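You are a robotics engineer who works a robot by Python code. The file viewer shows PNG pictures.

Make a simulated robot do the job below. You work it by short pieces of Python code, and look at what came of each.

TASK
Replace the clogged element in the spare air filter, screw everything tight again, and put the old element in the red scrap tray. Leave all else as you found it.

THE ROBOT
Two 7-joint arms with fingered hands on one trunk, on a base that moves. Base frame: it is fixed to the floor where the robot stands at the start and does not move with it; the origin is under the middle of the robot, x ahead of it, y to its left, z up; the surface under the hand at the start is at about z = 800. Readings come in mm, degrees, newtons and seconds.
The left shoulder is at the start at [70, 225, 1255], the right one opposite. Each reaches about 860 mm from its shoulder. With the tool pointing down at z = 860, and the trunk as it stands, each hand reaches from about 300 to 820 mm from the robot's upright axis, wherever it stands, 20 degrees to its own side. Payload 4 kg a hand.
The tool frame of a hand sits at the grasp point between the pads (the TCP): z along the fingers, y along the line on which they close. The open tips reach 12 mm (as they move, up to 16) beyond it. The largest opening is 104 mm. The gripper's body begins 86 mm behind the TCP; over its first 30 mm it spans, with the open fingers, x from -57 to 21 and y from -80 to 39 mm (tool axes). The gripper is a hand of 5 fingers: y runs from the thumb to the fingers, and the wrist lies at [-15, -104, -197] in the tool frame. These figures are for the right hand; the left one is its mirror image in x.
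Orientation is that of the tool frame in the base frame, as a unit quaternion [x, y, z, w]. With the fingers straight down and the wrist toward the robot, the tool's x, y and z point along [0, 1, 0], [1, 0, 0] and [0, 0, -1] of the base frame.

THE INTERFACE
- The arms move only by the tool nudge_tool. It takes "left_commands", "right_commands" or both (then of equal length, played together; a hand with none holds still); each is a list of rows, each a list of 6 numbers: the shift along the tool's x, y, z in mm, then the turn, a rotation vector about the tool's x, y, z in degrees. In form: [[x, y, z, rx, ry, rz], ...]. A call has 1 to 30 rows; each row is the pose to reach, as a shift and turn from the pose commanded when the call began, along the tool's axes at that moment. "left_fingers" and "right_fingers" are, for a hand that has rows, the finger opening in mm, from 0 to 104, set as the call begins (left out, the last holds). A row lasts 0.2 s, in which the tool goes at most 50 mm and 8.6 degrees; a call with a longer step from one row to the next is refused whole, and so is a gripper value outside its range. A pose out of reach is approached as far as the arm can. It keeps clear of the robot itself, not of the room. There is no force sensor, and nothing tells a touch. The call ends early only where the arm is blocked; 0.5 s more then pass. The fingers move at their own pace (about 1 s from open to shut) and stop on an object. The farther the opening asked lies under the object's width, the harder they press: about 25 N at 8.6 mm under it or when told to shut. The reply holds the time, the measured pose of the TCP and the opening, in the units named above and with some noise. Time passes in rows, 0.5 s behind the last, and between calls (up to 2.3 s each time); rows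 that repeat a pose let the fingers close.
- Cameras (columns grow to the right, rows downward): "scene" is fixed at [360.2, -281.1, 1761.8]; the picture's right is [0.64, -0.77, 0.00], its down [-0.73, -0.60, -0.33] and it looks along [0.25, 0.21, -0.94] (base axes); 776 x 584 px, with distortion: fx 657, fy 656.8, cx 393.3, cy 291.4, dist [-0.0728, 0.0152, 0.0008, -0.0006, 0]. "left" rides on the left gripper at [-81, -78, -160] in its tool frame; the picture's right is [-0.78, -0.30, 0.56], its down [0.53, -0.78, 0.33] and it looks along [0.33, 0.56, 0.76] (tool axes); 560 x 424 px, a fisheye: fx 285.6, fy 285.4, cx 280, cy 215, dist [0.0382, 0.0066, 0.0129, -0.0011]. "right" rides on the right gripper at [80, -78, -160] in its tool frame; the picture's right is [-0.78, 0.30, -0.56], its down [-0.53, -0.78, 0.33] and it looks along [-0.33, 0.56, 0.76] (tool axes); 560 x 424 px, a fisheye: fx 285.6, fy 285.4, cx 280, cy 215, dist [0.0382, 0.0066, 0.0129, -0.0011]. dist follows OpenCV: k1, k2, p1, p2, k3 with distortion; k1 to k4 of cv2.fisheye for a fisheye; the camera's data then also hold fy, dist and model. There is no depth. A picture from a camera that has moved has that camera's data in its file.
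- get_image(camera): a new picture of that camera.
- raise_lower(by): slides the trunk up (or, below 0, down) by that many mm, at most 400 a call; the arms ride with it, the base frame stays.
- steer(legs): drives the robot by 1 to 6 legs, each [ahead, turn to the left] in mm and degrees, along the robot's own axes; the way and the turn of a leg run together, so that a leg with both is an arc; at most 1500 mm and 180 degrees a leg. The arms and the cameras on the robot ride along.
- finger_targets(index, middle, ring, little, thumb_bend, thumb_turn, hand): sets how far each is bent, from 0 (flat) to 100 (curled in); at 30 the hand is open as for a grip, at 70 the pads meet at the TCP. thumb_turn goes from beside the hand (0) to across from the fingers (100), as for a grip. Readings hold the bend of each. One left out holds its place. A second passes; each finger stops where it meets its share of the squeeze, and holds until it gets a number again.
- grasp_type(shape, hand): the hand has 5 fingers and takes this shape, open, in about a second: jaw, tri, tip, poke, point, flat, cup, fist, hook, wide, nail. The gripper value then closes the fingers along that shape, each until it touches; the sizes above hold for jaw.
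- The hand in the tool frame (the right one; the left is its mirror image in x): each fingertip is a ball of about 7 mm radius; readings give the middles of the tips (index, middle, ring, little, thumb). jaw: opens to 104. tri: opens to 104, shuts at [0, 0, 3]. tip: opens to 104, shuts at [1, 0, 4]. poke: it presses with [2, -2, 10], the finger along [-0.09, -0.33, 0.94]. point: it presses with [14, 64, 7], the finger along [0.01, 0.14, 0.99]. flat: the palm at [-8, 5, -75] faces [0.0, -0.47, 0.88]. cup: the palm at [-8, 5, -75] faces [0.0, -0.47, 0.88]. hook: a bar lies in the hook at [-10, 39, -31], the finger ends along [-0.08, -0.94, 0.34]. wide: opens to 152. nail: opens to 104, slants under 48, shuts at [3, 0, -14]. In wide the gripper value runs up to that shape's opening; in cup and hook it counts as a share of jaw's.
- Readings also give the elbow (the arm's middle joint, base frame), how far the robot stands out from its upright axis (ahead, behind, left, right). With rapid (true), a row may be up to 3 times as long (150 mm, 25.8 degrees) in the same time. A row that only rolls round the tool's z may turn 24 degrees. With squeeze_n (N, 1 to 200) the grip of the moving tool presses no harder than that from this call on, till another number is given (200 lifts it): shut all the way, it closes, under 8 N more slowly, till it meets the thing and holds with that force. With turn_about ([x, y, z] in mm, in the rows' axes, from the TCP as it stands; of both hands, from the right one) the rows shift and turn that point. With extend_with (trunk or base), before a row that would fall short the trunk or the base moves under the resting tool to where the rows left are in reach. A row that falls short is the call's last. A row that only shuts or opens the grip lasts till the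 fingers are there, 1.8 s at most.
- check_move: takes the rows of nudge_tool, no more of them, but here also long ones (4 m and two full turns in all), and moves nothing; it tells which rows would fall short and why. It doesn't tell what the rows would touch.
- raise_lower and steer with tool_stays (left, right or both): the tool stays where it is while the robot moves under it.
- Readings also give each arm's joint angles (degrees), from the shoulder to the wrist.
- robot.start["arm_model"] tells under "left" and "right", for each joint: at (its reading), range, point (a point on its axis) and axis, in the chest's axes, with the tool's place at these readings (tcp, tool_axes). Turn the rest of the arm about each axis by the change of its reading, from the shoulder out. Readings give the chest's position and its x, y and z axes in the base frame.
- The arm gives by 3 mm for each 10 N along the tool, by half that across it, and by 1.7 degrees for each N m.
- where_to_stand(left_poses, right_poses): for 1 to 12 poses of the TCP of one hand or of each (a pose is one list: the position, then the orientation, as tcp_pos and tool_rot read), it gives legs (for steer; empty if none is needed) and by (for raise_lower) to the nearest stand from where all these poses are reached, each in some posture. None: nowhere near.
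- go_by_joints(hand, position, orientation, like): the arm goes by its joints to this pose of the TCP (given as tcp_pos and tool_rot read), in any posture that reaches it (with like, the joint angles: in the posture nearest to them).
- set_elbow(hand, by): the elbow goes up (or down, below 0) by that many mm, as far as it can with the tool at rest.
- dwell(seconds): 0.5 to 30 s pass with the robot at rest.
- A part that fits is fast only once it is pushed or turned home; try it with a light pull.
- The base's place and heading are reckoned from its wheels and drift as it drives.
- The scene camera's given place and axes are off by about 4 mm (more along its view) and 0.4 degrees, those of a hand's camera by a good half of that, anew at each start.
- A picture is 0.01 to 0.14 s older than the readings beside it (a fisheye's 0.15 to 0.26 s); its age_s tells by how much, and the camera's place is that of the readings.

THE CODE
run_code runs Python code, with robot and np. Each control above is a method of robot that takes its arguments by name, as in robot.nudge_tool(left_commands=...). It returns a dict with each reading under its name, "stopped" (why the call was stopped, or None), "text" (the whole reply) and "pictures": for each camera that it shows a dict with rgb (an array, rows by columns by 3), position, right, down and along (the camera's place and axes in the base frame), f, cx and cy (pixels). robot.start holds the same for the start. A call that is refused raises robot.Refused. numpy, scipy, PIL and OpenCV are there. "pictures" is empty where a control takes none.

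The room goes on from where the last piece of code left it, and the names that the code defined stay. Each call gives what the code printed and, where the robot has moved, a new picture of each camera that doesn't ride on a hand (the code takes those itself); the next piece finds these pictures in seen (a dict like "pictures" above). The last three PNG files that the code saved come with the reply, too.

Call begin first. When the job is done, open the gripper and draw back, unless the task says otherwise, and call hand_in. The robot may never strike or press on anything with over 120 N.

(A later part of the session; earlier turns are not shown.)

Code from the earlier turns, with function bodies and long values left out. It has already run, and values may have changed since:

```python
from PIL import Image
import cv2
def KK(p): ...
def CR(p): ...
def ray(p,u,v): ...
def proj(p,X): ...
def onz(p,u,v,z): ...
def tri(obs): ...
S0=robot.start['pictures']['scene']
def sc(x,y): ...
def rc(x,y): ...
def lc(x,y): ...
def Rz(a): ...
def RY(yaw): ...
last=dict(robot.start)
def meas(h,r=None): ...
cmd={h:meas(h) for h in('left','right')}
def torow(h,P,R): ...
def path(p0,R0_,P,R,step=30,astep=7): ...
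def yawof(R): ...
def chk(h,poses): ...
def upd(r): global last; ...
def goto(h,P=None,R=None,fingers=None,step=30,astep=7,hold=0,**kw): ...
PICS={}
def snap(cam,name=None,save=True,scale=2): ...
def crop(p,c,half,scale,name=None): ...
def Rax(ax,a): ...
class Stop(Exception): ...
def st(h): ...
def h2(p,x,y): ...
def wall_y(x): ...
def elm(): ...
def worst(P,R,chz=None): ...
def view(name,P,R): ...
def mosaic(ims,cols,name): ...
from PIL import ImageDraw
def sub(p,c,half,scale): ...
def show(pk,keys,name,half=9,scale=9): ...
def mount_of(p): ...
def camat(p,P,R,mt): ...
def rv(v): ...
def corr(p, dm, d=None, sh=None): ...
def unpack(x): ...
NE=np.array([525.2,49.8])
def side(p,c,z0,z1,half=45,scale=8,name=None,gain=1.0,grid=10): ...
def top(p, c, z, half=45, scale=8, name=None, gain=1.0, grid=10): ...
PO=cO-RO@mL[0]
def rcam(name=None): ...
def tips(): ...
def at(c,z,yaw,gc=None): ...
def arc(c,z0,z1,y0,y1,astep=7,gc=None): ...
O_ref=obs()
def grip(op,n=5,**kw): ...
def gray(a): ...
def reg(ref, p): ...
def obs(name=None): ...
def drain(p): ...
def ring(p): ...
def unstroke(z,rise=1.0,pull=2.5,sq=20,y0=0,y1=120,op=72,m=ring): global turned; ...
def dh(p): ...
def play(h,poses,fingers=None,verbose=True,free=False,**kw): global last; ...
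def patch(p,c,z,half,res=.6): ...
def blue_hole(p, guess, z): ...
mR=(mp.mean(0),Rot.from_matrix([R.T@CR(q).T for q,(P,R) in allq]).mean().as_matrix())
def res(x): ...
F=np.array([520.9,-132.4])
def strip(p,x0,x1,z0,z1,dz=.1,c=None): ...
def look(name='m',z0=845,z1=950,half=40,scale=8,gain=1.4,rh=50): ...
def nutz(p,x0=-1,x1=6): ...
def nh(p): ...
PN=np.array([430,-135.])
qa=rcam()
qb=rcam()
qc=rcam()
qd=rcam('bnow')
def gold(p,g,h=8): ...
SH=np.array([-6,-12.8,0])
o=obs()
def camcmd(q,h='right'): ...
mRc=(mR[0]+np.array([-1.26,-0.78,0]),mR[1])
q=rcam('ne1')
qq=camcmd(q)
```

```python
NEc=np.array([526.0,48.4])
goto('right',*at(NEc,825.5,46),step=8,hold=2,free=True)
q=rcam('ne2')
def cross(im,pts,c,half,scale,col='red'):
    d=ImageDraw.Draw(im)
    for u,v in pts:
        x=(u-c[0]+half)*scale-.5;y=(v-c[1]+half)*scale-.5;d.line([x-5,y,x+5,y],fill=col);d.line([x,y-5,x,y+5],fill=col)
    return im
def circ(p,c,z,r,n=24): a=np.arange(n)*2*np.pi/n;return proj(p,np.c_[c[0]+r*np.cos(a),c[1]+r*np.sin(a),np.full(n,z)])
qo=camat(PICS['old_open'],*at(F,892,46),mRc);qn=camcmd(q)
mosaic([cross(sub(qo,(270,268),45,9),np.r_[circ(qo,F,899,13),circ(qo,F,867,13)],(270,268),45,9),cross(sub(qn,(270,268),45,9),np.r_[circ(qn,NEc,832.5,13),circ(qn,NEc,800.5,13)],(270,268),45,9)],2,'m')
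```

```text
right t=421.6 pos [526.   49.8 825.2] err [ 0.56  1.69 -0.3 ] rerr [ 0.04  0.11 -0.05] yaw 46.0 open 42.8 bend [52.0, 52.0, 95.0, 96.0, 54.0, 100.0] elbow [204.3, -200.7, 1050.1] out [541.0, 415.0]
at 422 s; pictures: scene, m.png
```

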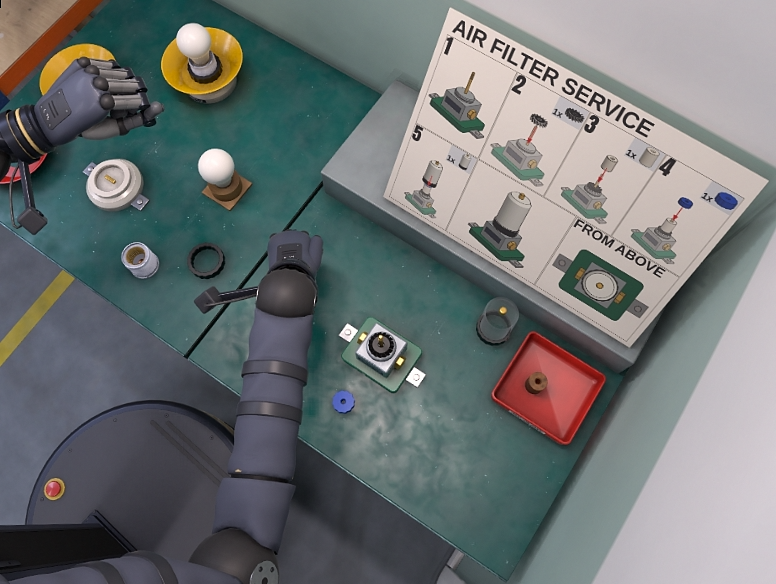

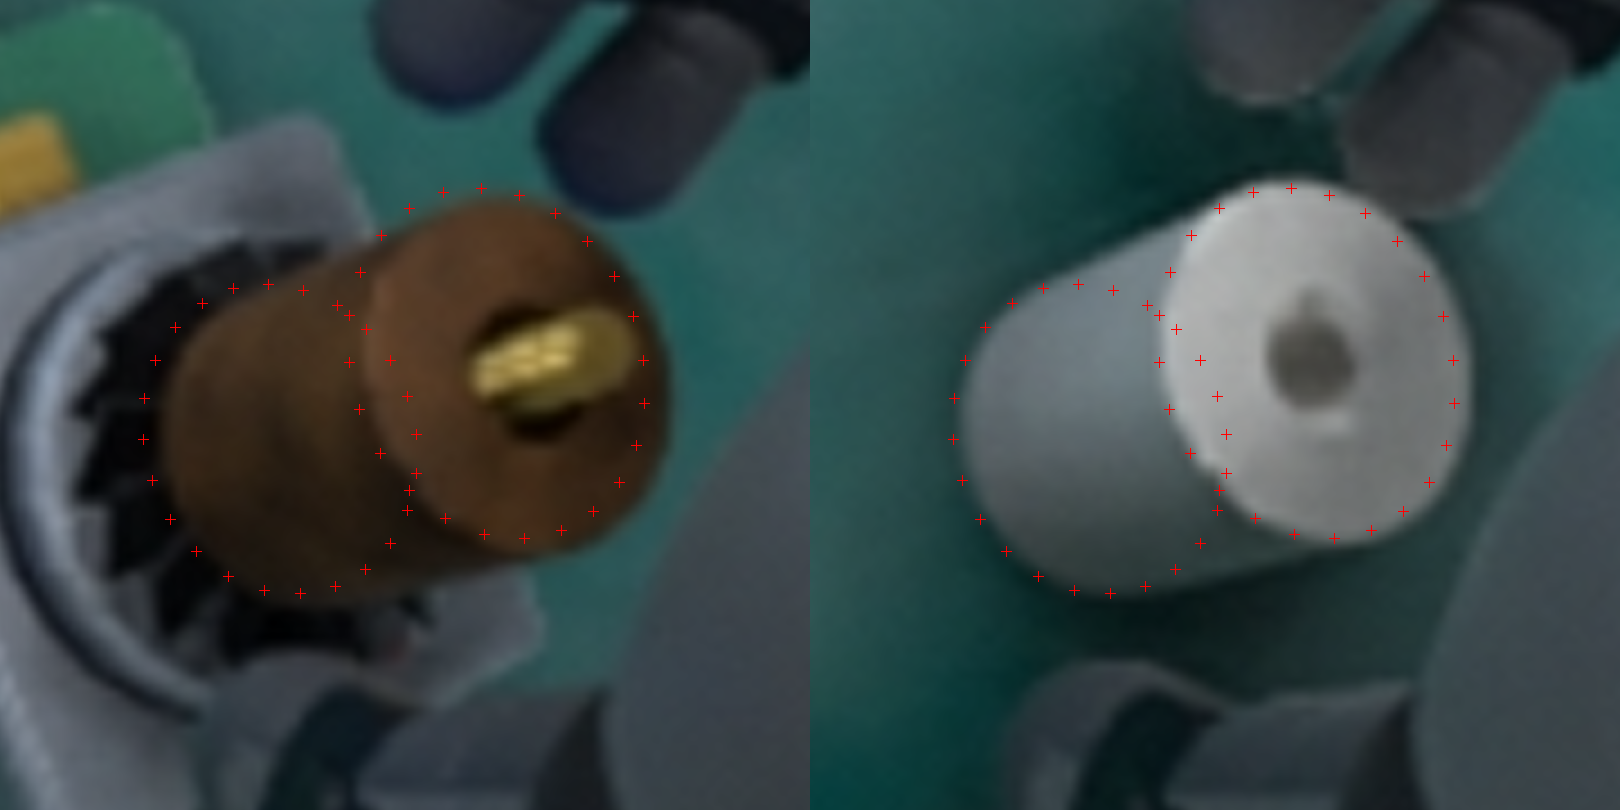

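```python
NEc=NEc+[-0.6,0.9]
goto('right',*at(NEc,825.5,46),hold=2)
grip(0,8,squeeze_n=8)
q1=rcam('ne3')
goto('right',*at(NEc,850,46),step=5,hold=1)
goto('right',*at(NEc,955,46),step=20)
goto('right',*at(F,955,46),step=20,free=True)
goto('right',*at(F,938,46),step=8,hold=2,free=True)
goto('left',PO+[0,50,70]);goto('left',PO,step=20,hold=3)
q2=rcam('ne4')
mosaic([sub(x,(270,268),45,6) for x in(q1,q2,PICS['old_above'])],3,'m0')
o,q=look()
```

```text
right t=422.3 pos [525.   51.1 825.1] err [ 0.16  2.09 -0.4 ] rerr [ 0.04  0.11 -0.05] yaw 46.0 open 42.8 bend [52.0, 52.0, 95.0, 96.0, 54.0, 100.0] elbow [202.9, -206.7, 1051.7] out [541.0, 415.0]
right t=424.8 pos [525.   50.9 825. ] err [ 0.16  1.89 -0.5 ] rerr [ 0.04  0.11 -0.05] yaw 46.0 open 18.3 bend [64.0, 62.0, 100.0, 100.0, 63.0, 100.0] elbow [202.9, -206.7, 1051.7] out [541.0, 415.0]
  tips [  8.9  14.7   4.2  -8.9  17.2   3.9  -0.1 -18.5   2.4]
right t=426.3 pos [526.6  50.5 850.8] err [1.76 1.49 0.8 ] rerr [ 0.04  0.11 -0.05] yaw 46.0 open 18.3 bend [64.0, 62.0, 100.0, 100.0, 63.0, 100.0] elbow [206.3, -206.5, 1054.3] out [541.0, 419.0]
right t=428.0 pos [525.2  52.5 955. ] err [0.36 3.49 0.  ] rerr [ 0.04  0.11 -0.05] yaw 46.0 open 17.3 bend [63.0, 62.0, 100.0, 100.0, 63.0, 100.0] elbow [230.4, -222.6, 1076.4] out [541.0, 433.0]
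right t=430.4 pos [ 521.  -131.7  954.4] err [ 0.66  0.99 -0.6 ] rerr [ 0.15  0.06 -0.05] yaw 46.0 open 17.3 bend [63.0, 62.0, 100.0, 100.0, 63.0, 100.0] elbow [173.1, -326.3, 1117.6] out [541.0, 537.0]
right t=431.5 pos [ 522.4 -131.1  936.9] err [ 2.06  1.59 -1.1 ] rerr [ 0.04  0.11 -0.05] yaw 46.0 open 17.3 bend [63.0, 62.0, 100.0, 100.0, 63.0, 100.0] elbow [167.7, -321.9, 1113.0] out [541.0, 533.0]
left t=433.3 pos [ 545.3   91.5 1002.2] err [0.75 1.45 0.31] rerr [-0.25 -0.03 -0.08] yaw -42.7 open 0.1 bend [100.0, 100.0, 100.0, 100.0, 86.0, 85.0] elbow [203.2, 463.1, 1047.4] out [405.0, 532.0]
left t=435.0 pos [546.3  39.2 932. ] err [ 1.75 -0.85  0.11] rerr [-0.25 -0.03 -0.08] yaw -42.7 open 0.1 bend [100.0, 100.0, 100.0, 100.0, 86.0, 85.0] elbow [206.8, 403.5, 1035.3] out [346.0, 532.0]
  obs shift [ 1.43 -0.73] 0.994146033852266
at 435 s; pictures: scene, m0.png, m.png
```

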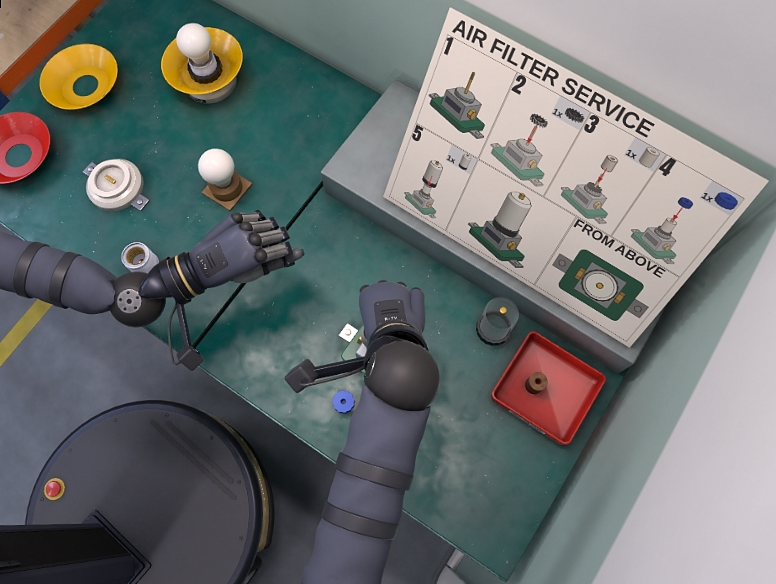

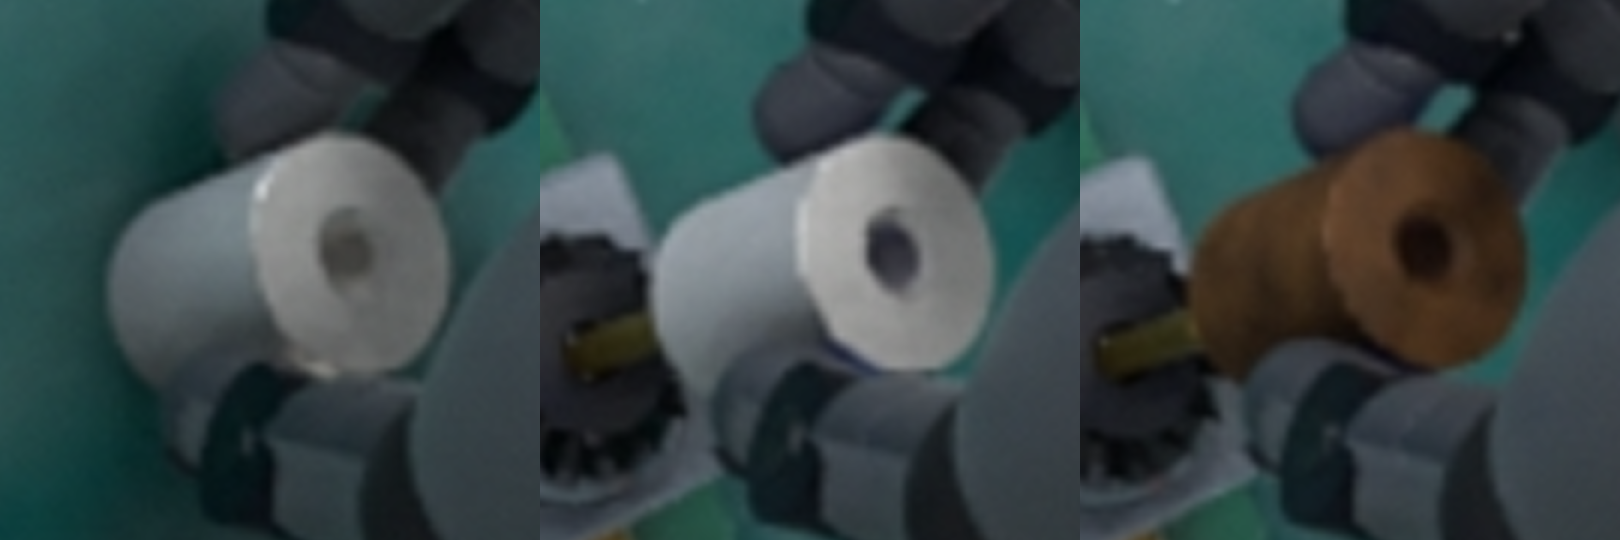

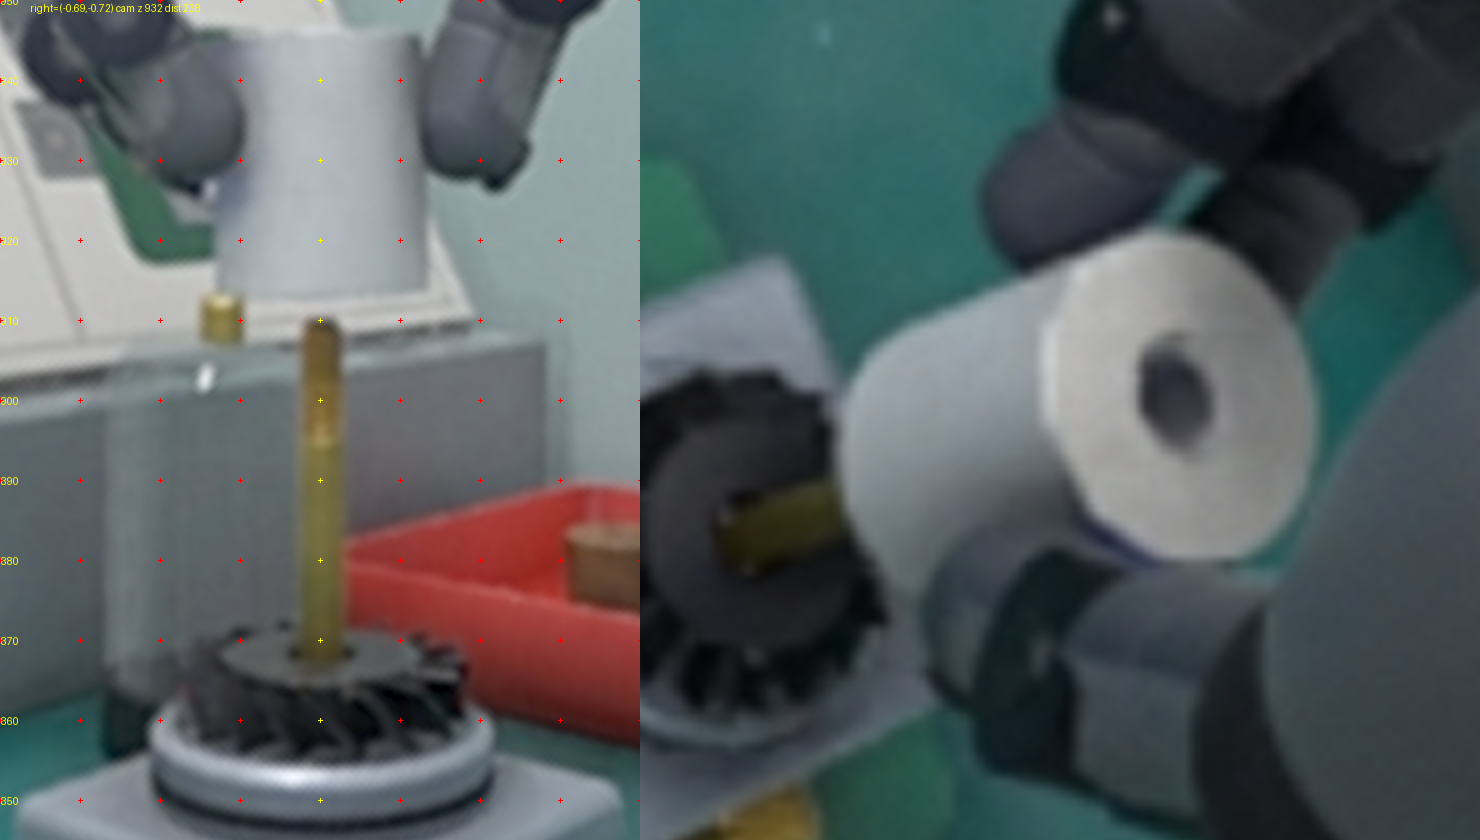

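```python
goto('right',*at(F,926,46),step=1.5,hold=2)
o,q=look()
```

```text
right t=437.4 pos [ 520.9 -131.7  926.4] err [0.56 0.99 0.4 ] rerr [ 0.04  0.11 -0.05] yaw 46.0 open 17.3 bend [64.0, 62.0, 100.0, 100.0, 63.0, 100.0] elbow [168.9, -321.0, 1111.3] out [346.0, 530.0]
  obs shift [ 1.44 -1.02] 0.9956976338936879
at 437 s; pictures: scene, m.png
```

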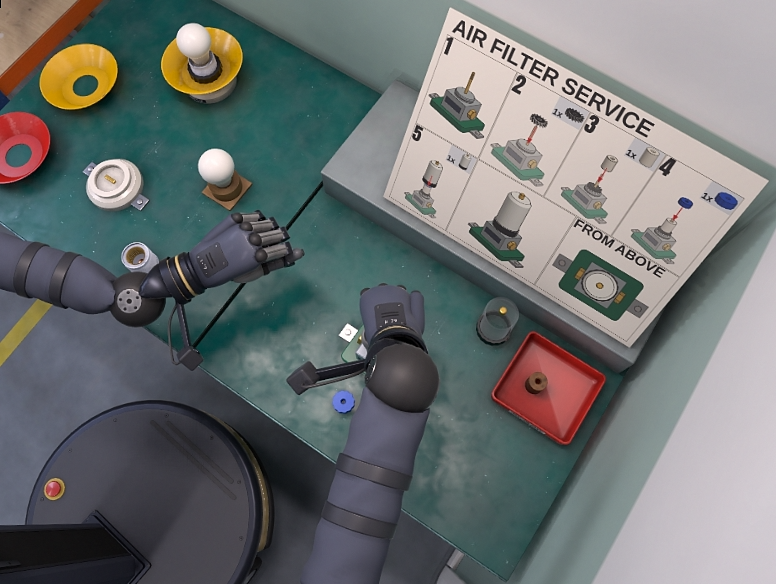

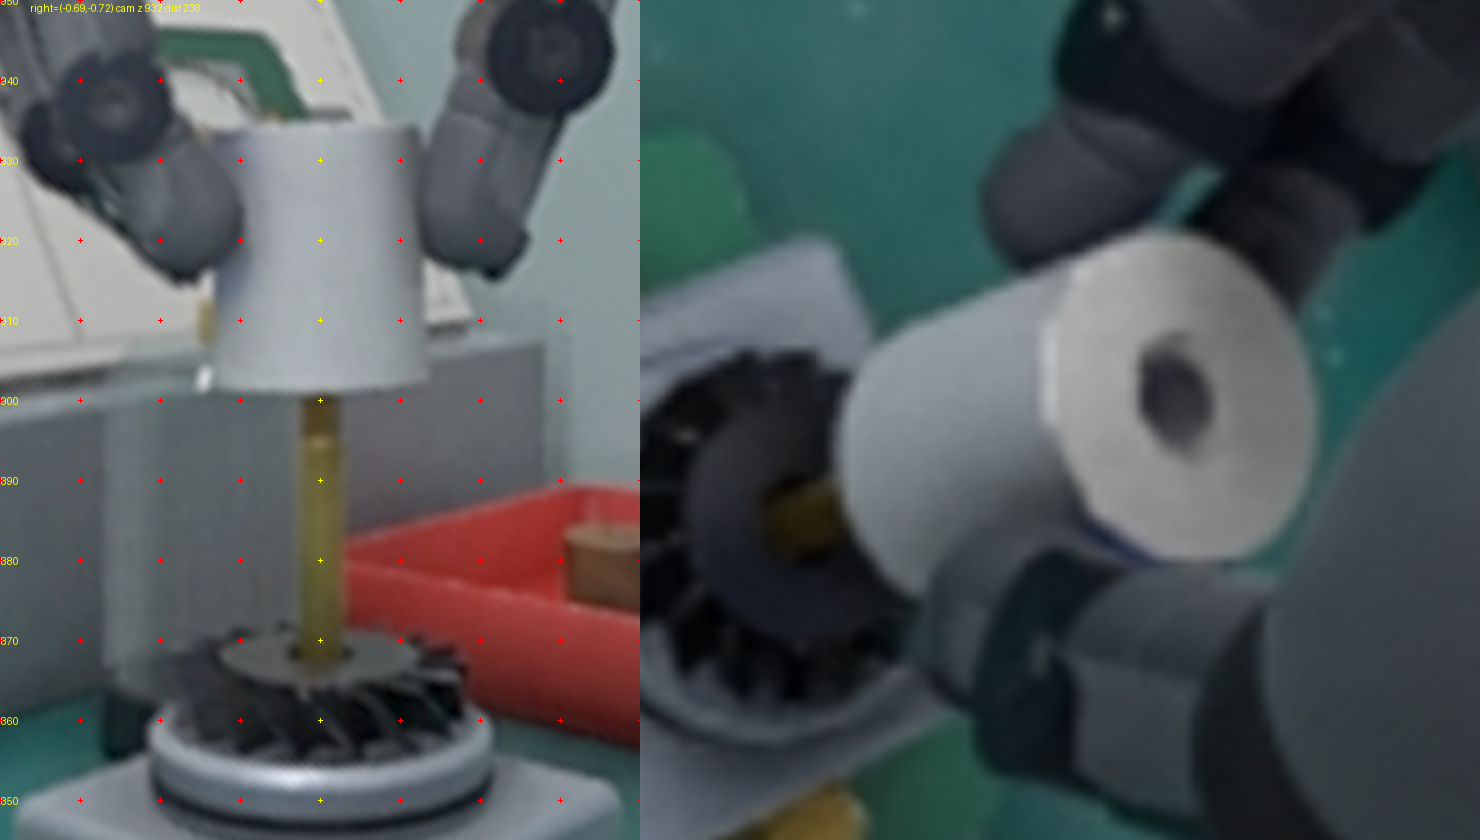

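```python
goto('right',*at(F,896,46),step=3,hold=1)
goto('right',*at(F,891,46),step=1,hold=2)
o,q=look('m0')
grip(44,5)
goto('right',*at(F,935,46),step=8,hold=2,free=True)
o,q=look('m1');O_new=o
```

```text
right t=440.2 pos [ 520.9 -131.3  895.6] err [ 0.56  1.39 -0.4 ] rerr [ 0.04  0.11 -0.05] yaw 46.0 open 15.4 bend [64.0, 62.0, 100.0, 100.0, 64.0, 100.0] elbow [159.1, -313.1, 1099.5] out [347.0, 522.0]
right t=441.7 pos [ 521.5 -130.8  891.7] err [1.16 1.89 0.7 ] rerr [ 0.15  0.06 -0.05] yaw 46.0 open 16.7 bend [64.0, 62.0, 100.0, 100.0, 63.0, 100.0] elbow [163.6, -310.3, 1099.9] out [346.0, 520.0]
  obs shift [ 1.35 -0.88] 0.9948948423567969
right t=443.6 pos [ 521.9 -130.9  890.5] err [ 1.56  1.79 -0.5 ] rerr [ 0.04  0.11 -0.05] yaw 46.0 open 43.9 bend [53.0, 53.0, 95.0, 96.0, 53.0, 100.0] elbow [163.6, -310.3, 1099.9] out [346.0, 520.0]
  tips [  7.8  28.7   3.7  -8.2  28.8   4.3  -0.1 -30.    2.6]
right t=445.3 pos [ 522.5 -130.8  934.9] err [ 2.16  1.89 -0.1 ] rerr [ 0.04  0.11 -0.05] yaw 46.0 open 43.9 bend [53.0, 53.0, 95.0, 96.0, 53.0, 100.0] elbow [166.5, -321.9, 1111.1] out [346.0, 532.0]
  obs shift [ 1.43 -0.95] 0.995445751468715
at 445 s; pictures: scene, m0.png, m1.png
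```

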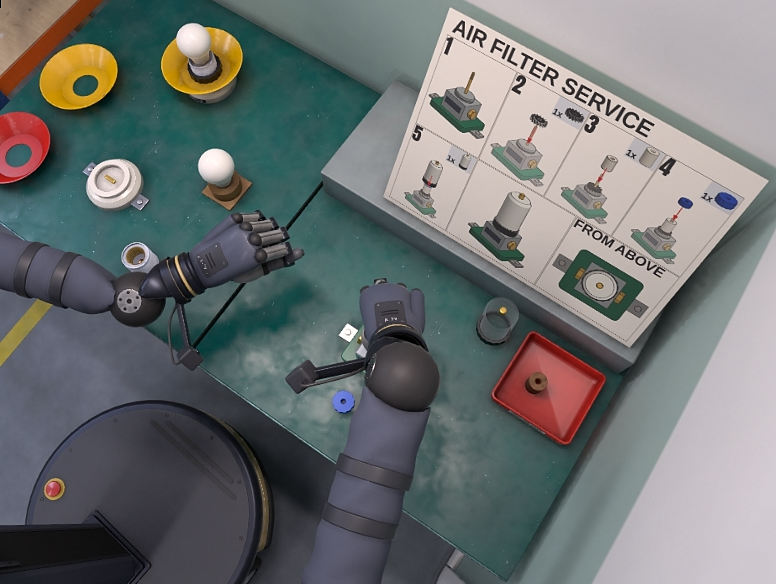

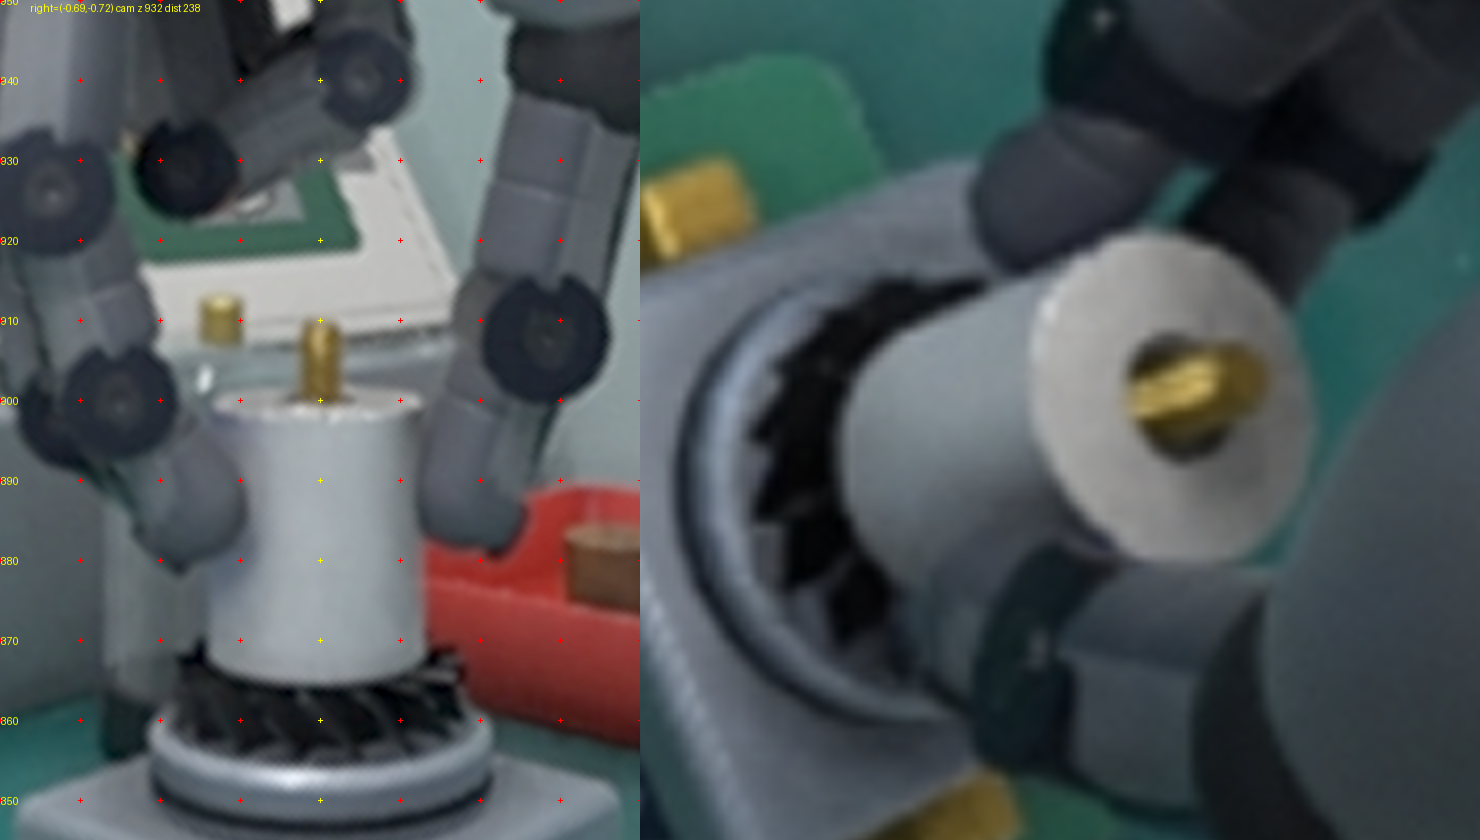

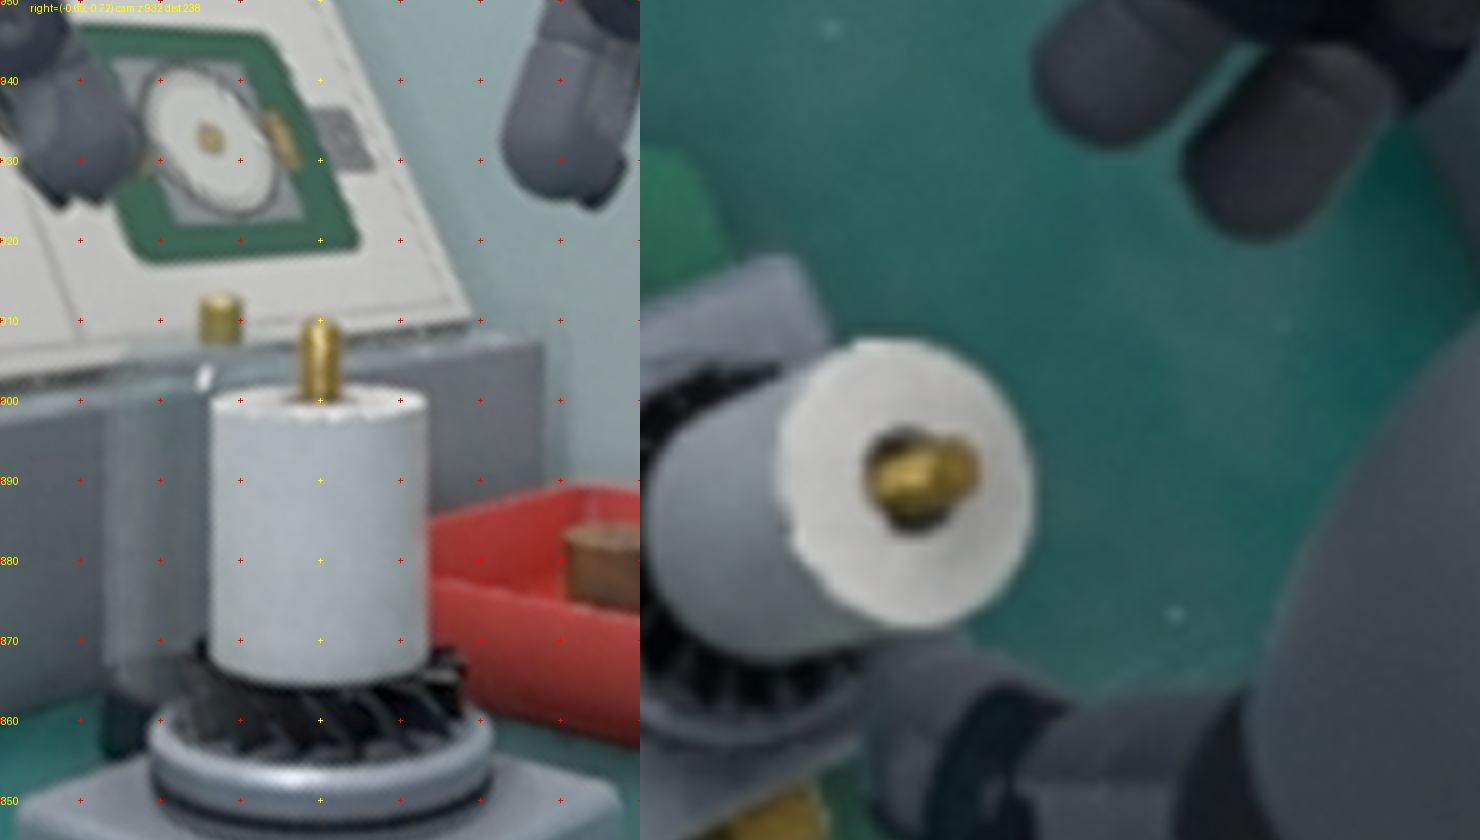

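```python
goto('right',*at((450,-135),935,5),step=15,free=True)
goto('right',*at(PN,890,5),step=15,free=True)
goto('right',*at(PN,850,5),step=15,hold=2,free=True)
qa=rcam();qq=camcmd(qa);uv=blue_hole(qq,proj(qq,[*PN,812.5])[0],812.5)
uv0=blue_hole(PICS['npark2'],uv,812.5);print(uv,uv0,onz(qq,*uv,812.5))
if np.linalg.norm(uv-uv0)<3:
    goto('right',*at(PN,814,5),step=6,hold=2,free=True)
    qb=rcam();uv=blue_hole(qb,(274,267),0);print(uv,blue_hole(PICS['npark'],uv,0),blue_hole(PICS['npark0'],uv,0),blue_hole(PICS['nut_held'],uv,0))
    mosaic([sub(x,(270,268),45,8) for x in(qb,PICS['npark'])],2,'m')
```

```text
right t=446.9 pos [ 450.  -134.4  935.5] err [0.62 0.45 0.5 ] rerr [ 0.41 -0.06 -0.06] yaw 4.9 open 43.9 bend [53.0, 53.0, 95.0, 96.0, 53.0, 100.0] elbow [84.0, -314.7, 1081.7] out [347.0, 525.0]
right t=448.1 pos [ 429.  -133.2  888.9] err [-0.38  1.65 -1.1 ] rerr [0.24 0.09 0.11] yaw 5.1 open 43.9 bend [53.0, 53.0, 95.0, 96.0, 53.0, 100.0] elbow [56.6, -307.8, 1072.1] out [346.0, 520.0]
right t=449.3 pos [ 429.1 -134.2  848.7] err [-0.28  0.65 -1.3 ] rerr [0.24 0.09 0.11] yaw 5.1 open 43.9 bend [53.0, 53.0, 95.0, 96.0, 53.0, 100.0] elbow [50.5, -296.0, 1064.3] out [346.0, 508.0]
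[250.76 273.63] [252.13 274.42] [ 431.53 -136.25  812.5 ]
right t=451.0 pos [ 429.7 -132.5  813.7] err [ 0.32  2.35 -0.3 ] rerr [0.24 0.09 0.11] yaw 5.1 open 43.9 bend [53.0, 53.0, 95.0, 96.0, 53.0, 100.0] elbow [48.8, -282.6, 1055.0] out [346.0, 495.0]
[276.05 266.63] [274.8  267.38] [275.45 266.79] [275.79 267.11]
at 451 s; pictures: scene, m.png
```

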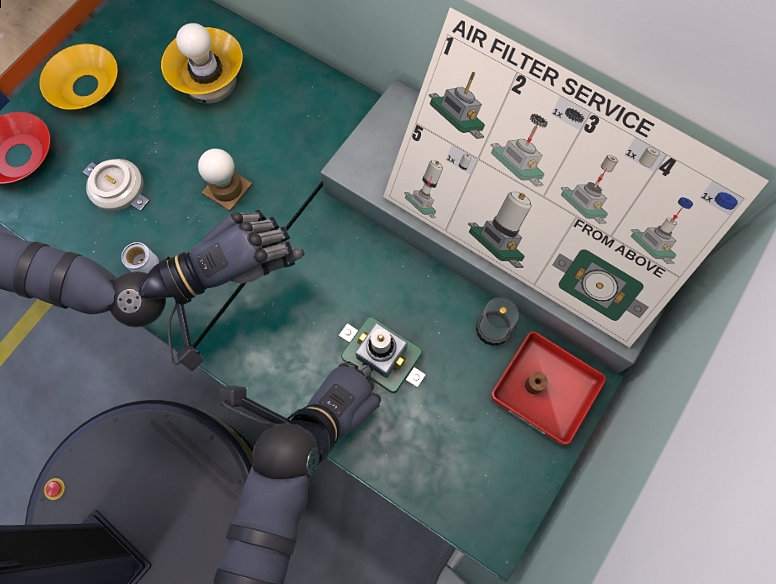

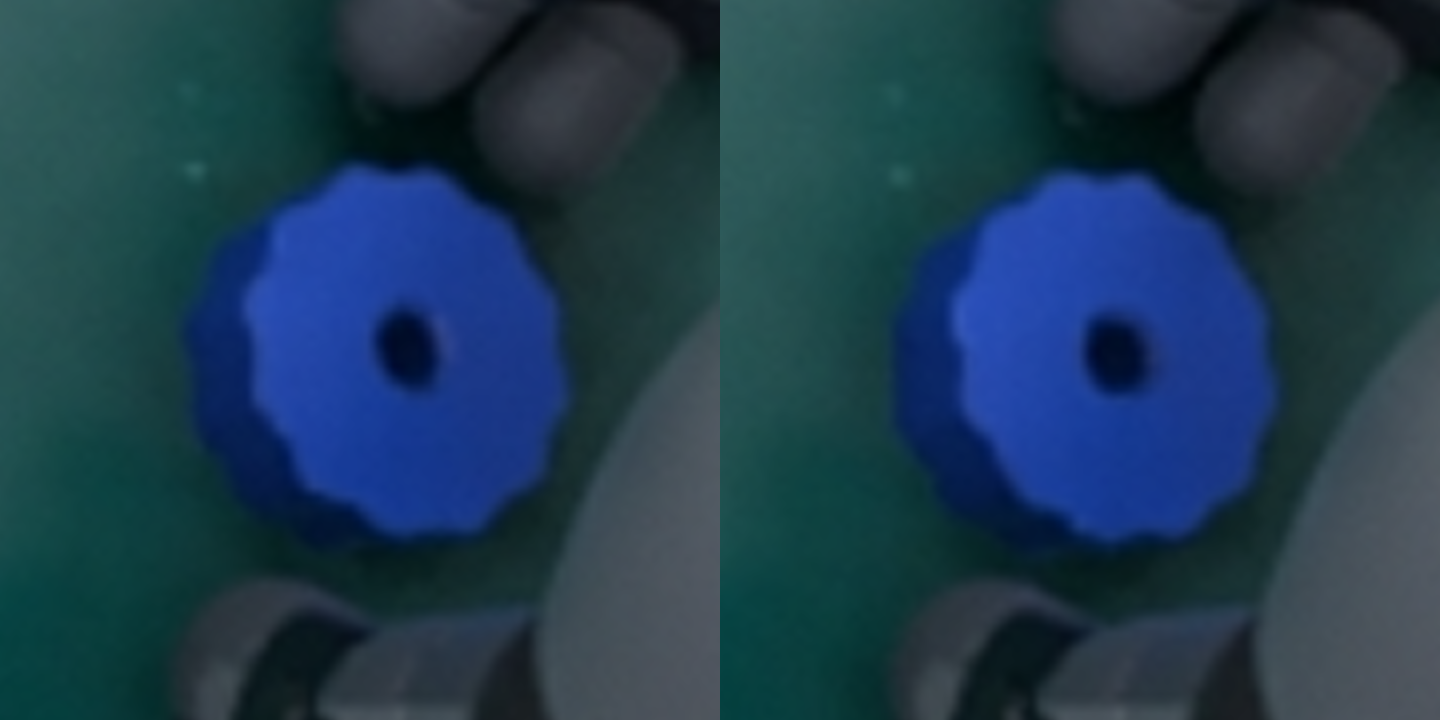

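```python
grip(0,8,squeeze_n=10)
goto('right',*at(PN,830,5),step=4,hold=1)
qb=rcam();print(blue_hole(qb,(274,267),0))
goto('right',*at(PN,890,5),step=15)
goto('right',*at((450,-135),935,5),step=15)
goto('right',*at(F,935,46),step=15,hold=2,free=True)
o,q=look();print(blue_hole(q,(274,267),0))
```

```text
right t=453.8 pos [ 429.7 -132.7  813.8] err [ 0.32  2.15 -0.2 ] rerr [0.24 0.09 0.11] yaw 5.1 open 26.0 bend [61.0, 59.0, 100.0, 100.0, 60.0, 100.0] elbow [48.8, -282.6, 1055.0] out [346.0, 495.0]
  tips [  9.6  19.5   3.8  -9.1  21.3   4.1   0.6 -20.2   2.7]
right t=455.3 pos [ 429.3 -132.2  829.8] err [-0.08  2.65 -0.2 ] rerr [0.24 0.09 0.11] yaw 5.1 open 25.9 bend [61.0, 60.0, 100.0, 100.0, 60.0, 100.0] elbow [49.0, -289.0, 1060.8] out [346.0, 501.0]
[275.3  265.92]
right t=456.6 pos [ 429.6 -132.5  888.7] err [ 0.22  2.35 -1.3 ] rerr [0.08 0.08 0.11] yaw 5.1 open 25.9 bend [61.0, 60.0, 100.0, 100.0, 60.0, 100.0] elbow [54.7, -307.1, 1072.7] out [346.0, 518.0]
right t=457.7 pos [ 450.2 -132.8  934. ] err [ 0.82  2.05 -1.  ] rerr [0.24 0.09 0.11] yaw 5.1 open 25.9 bend [61.0, 60.0, 100.0, 100.0, 60.0, 100.0] elbow [84.4, -309.5, 1079.3] out [346.0, 523.0]
right t=459.5 pos [ 520.2 -131.4  935.5] err [-0.14  1.29  0.5 ] rerr [ 0.02 -0.26 -0.05] yaw 46.0 open 25.4 bend [61.0, 60.0, 100.0, 100.0, 61.0, 100.0] elbow [167.8, -326.6, 1114.7] out [346.0, 536.0]
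  obs shift [ 1.62 -1.4 ] 0.9943914827787504
[275.74 266.52]
at 460 s; pictures: scene, m.png
```

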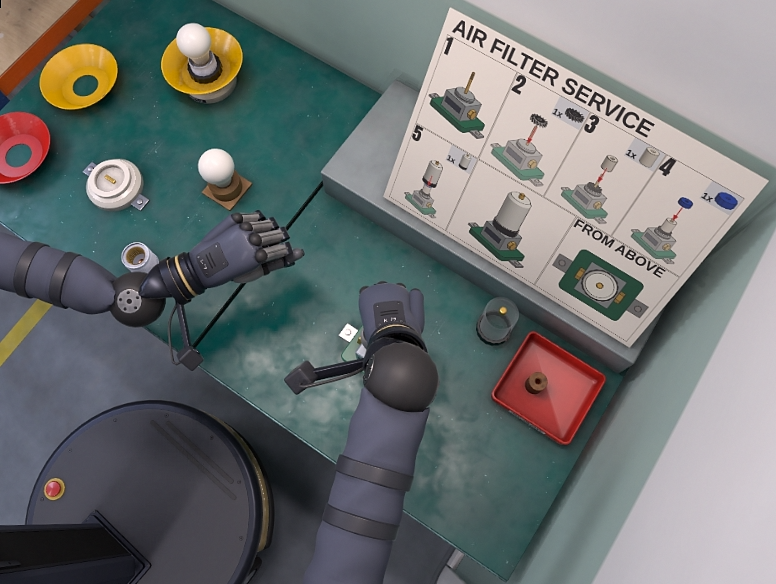

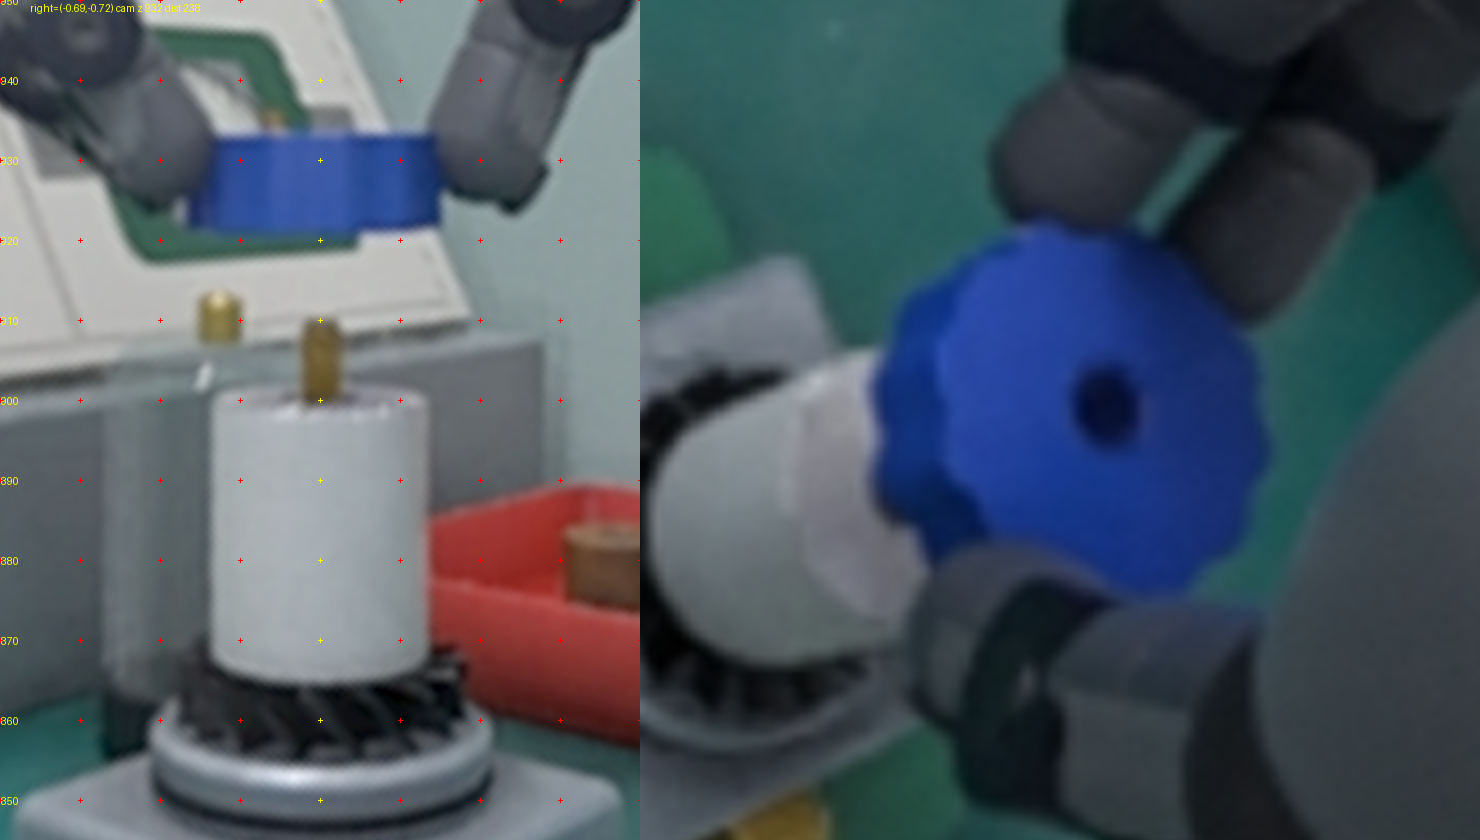

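```python
def obs(name=None):
    p=snap('left',None);sh,cc=reg(O_ref,p)
    q=dict(O_ref);q['rgb']=cv2.warpAffine(p['rgb'],np.array([[1,0,sh[0]],[0,1,sh[1]]],float),(560,424),flags=cv2.INTER_CUBIC|cv2.WARP_INVERSE_MAP)
    if np.abs(sh).max()>3 or cc<.9: print('  obs shift',sh,cc)
    if name:PICS[name]=q
    return q
def nutedges(p,zc):
    xs,zs,a=strip(p,-24,24,zc-1,zc+1);g=(a[...,2]-0.5*(a[...,0]+a[...,1])).mean(0);i=np.where(g>0.4*g.max())[0];return xs[i[0]],xs[i[-1]]
F2=F+[-0.5,-0.5]
goto('right',*at(F2,926,46),step=3,hold=2)
o=obs();print(nutz(o,2,8),nutedges(o,nutz(o,2,8)[0]+2.5))
for z in(921,918,916,914.5):
    goto('right',*at(F2,z,46),step=1,hold=2)
    o=obs();q=rcam();print(z,nutz(o,2,8),blue_hole(q,(274,267),0))
    if nutz(o,2,8)[0]>z-13.6-1+1.5: break
o,q=look()
```

```text
right t=461.1 pos [ 520.4 -130.6  925.9] err [ 0.56  2.59 -0.1 ] rerr [-0.02 -0.36 -0.05] yaw 46.0 open 25.2 bend [61.0, 60.0, 100.0, 100.0, 61.0, 100.0] elbow [163.3, -324.1, 1115.1] out [346.0, 534.0]
(912.2, 925.5) (np.float64(-14.5), np.float64(14.75))
right t=462.5 pos [ 521.3 -131.4  921.1] err [1.46 1.79 0.1 ] rerr [-0.02 -0.36 -0.05] yaw 46.0 open 25.2 bend [61.0, 60.0, 100.0, 100.0, 61.0, 100.0] elbow [168.0, -322.1, 1108.8] out [346.0, 533.0]
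921 (906.5, 920.4) [275.25 266.49]
right t=463.6 pos [ 521.4 -132.7  918. ] err [1.56 0.49 0.  ] rerr [-0.02 -0.36 -0.05] yaw 46.0 open 25.2 bend [61.0, 60.0, 100.0, 100.0, 61.0, 100.0] elbow [166.6, -318.4, 1114.2] out [346.0, 532.0]
918 (903.3, 917.4) [275.02 266.48]
right t=465.1 pos [ 520.7 -132.8  916.5] err [0.86 0.39 0.5 ] rerr [-0.02 -0.36 -0.05] yaw 46.0 open 24.7 bend [61.0, 60.0, 100.0, 100.0, 61.0, 100.0] elbow [166.6, -318.4, 1114.2] out [346.0, 532.0]
916 (899.7, 915.2) [274.54 266.29]
right t=466.0 pos [ 520.9 -132.7  916. ] err [1.06 0.49 1.5 ] rerr [ 0.08 -0.4  -0.05] yaw 46.0 open 24.7 bend [61.0, 60.0, 100.0, 100.0, 61.0, 100.0] elbow [166.3, -320.9, 1112.5] out [347.0, 531.0]
914.5 (899.5, 915.0) [274.57 265.95]
at 466 s; pictures: scene, m.png
```

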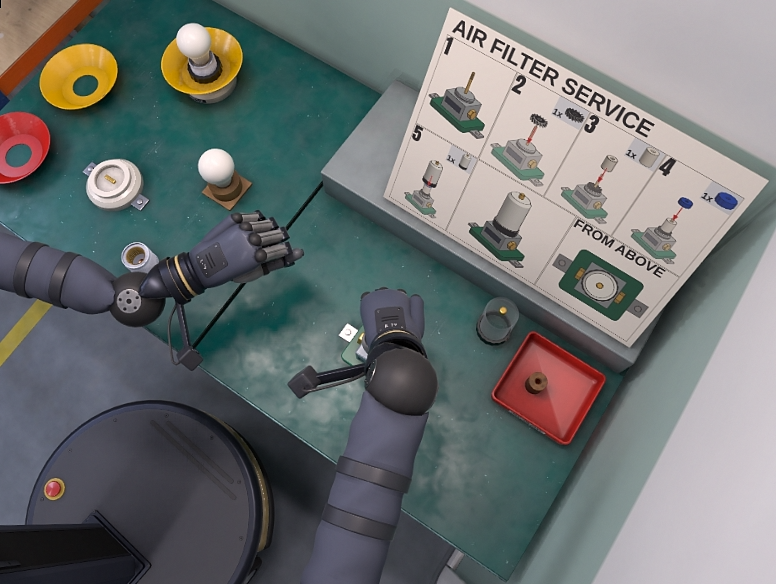

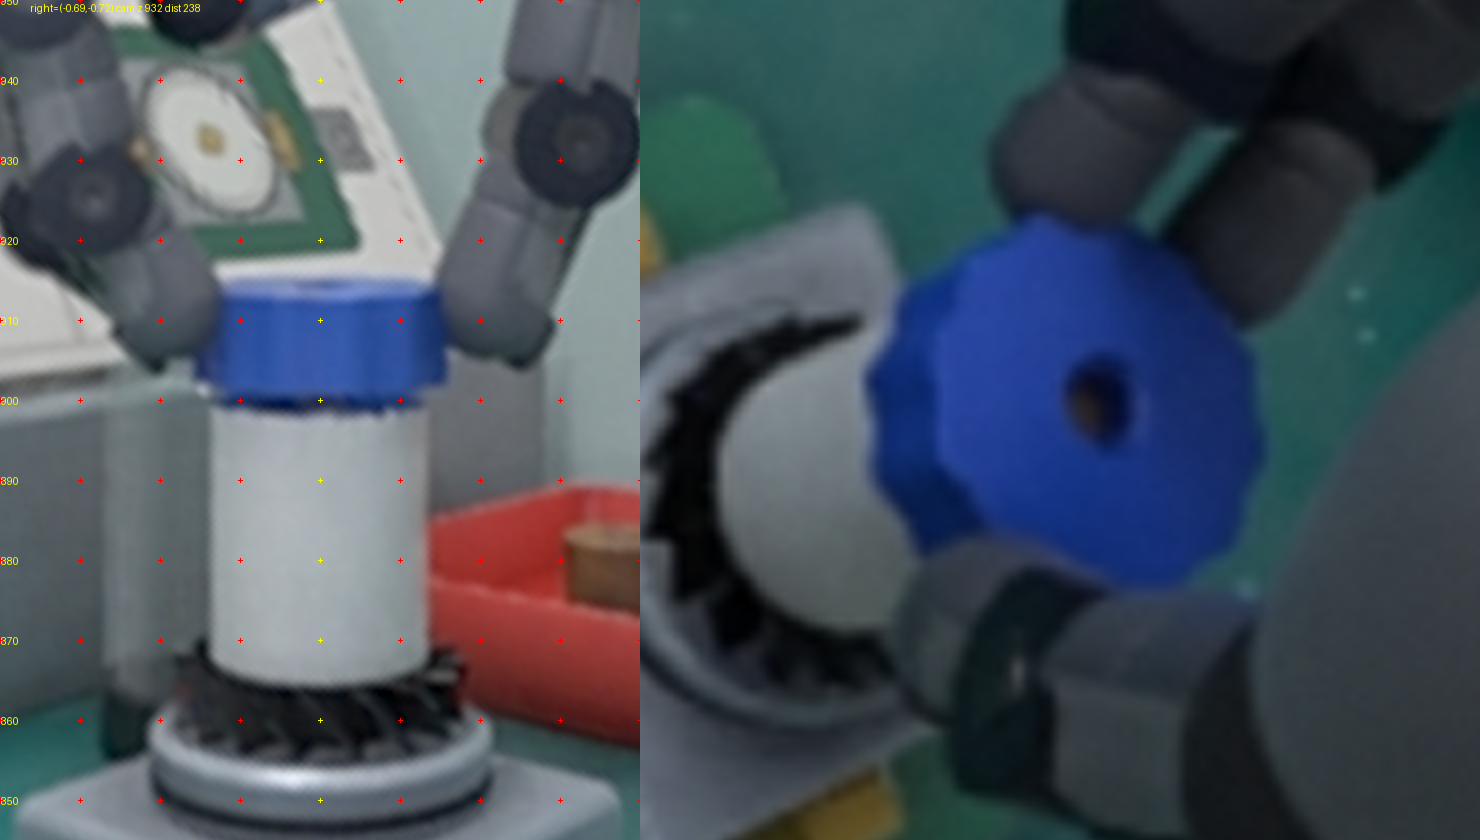

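```python
def lobe(q=None,ztop=None):
    q=camcmd(q or rcam());P,R=cmd['right'];yw=yawof(R)
    ztop=ztop or 912
    uv=blue_hole(q,proj(q,[*F2,ztop])[0],0);c=onz(q,*uv,ztop)
    ang=np.radians(yw+134+180+np.arange(-90,90,1.5));rr=np.arange(12,19.5,.1)
    X=np.stack([c[0]+rr[None]*np.cos(ang)[:,None],c[1]+rr[None]*np.sin(ang)[:,None],np.full((len(ang),len(rr)),ztop)],-1)
    w=proj(q,X.reshape(-1,3)).reshape(len(ang),len(rr),2).astype(np.float32)
    a=cv2.remap(q['rgb'].astype(np.float32),w[...,0],w[...,1],cv2.INTER_CUBIC);b=a[...,2]-0.5*(a[...,0]+a[...,1])
    b=np.clip(b/b[:,:10].mean(1,keepdims=True),0,1);e=rr[0]+0.1*(b>0.5).sum(1)
    A=np.c_[np.ones(len(ang)),np.cos(ang),np.sin(ang),np.cos(2*ang),np.sin(2*ang),np.cos(12*ang),np.sin(12*ang)]
    k=np.linalg.lstsq(A,e,rcond=None)[0]
    return round(np.degrees(np.arctan2(k[6],k[5]))/12%30,1),round(float(np.hypot(k[5],k[6])),2)
def ntop(p):
    xs,zs,a=strip(p,3,9,905,925);g=(a[...,2]-0.5*(a[...,0]+a[...,1])).mean(1)
    i=np.where(g>0.5*g.max())[0];return round(float(zs[i[-1]]),2)
print('start',lobe(ztop=914),ntop(obs()))
play('right',arc(F2,914.8,914.8,46,95,6)+[at(F2,914.8,95)]*2);print(lobe(ztop=914),ntop(obs()))
play('right',arc(F2,914.5,914.3,95,46,6)+[at(F2,914.3,46)]*2);print(lobe(ztop=914),ntop(obs()))
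play('right',arc(F2,914.3,914.1,46,-25,6)+[at(F2,914.1,-25)]*2);print(lobe(ztop=914))
grip(50,4)
play('right',arc(F2,914.1,912,-25,46,8)+[at(F2,912,46)]*2,free=True)
o,q=look();print(lobe(q,914),ntop(o))
```

```text
start (np.float64(28.3), 0.28) 915.0
right t=468.3 pos [ 518.2 -134.   915.3] err [-2.05 -0.48  0.5 ] rerr [-0.12  0.22 -0.07] yaw 94.9 open 25.5 bend [63.0, 60.0, 100.0, 100.0, 61.0, 99.0] elbow [237.0, -290.4, 1129.4] out [346.0, 499.0]
(np.float64(29.7), 0.07) 914.1
right t=470.8 pos [ 517.1 -129.1  915.3] err [-2.74  4.09  1.  ] rerr [0.04 0.11 0.31] yaw 46.3 open 25.4 bend [63.0, 59.0, 100.0, 100.0, 60.0, 100.0] elbow [162.8, -318.7, 1111.2] out [347.0, 531.0]
(np.float64(25.7), 0.21) 914.5
right t=473.7 pos [ 523.  -127.3  914.9] err [3.06 5.17 0.8 ] rerr [ 0.32 -0.07  0.5 ] yaw -24.5 open 26.1 bend [62.0, 59.0, 100.0, 100.0, 61.0, 100.0] elbow [148.5, -231.1, 1039.3] out [347.0, 436.0]
(np.float64(11.6), 0.3)
right t=475.7 pos [ 522.7 -130.5  915.3] err [2.76 1.97 1.2 ] rerr [ 0.16 -0.04 -0.  ] yaw -25.0 open 48.9 bend [51.0, 51.0, 95.0, 96.0, 51.0, 100.0] elbow [146.9, -230.7, 1041.8] out [346.0, 438.0]
  tips [  8.   30.5   4.1  -9.   32.6   3.6  -0.2 -32.7   2.7]
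right t=478.6 pos [ 522.4 -131.3  911.5] err [ 2.56  1.89 -0.5 ] rerr [-0.09 -0.21 -0.05] yaw 46.0 open 49.0 bend [51.0, 51.0, 95.0, 96.0, 51.0, 100.0] elbow [169.1, -325.4, 1113.2] out [346.0, 535.0]
(np.float64(11.3), 0.39) 915.0
at 479 s; pictures: scene, m.png
```

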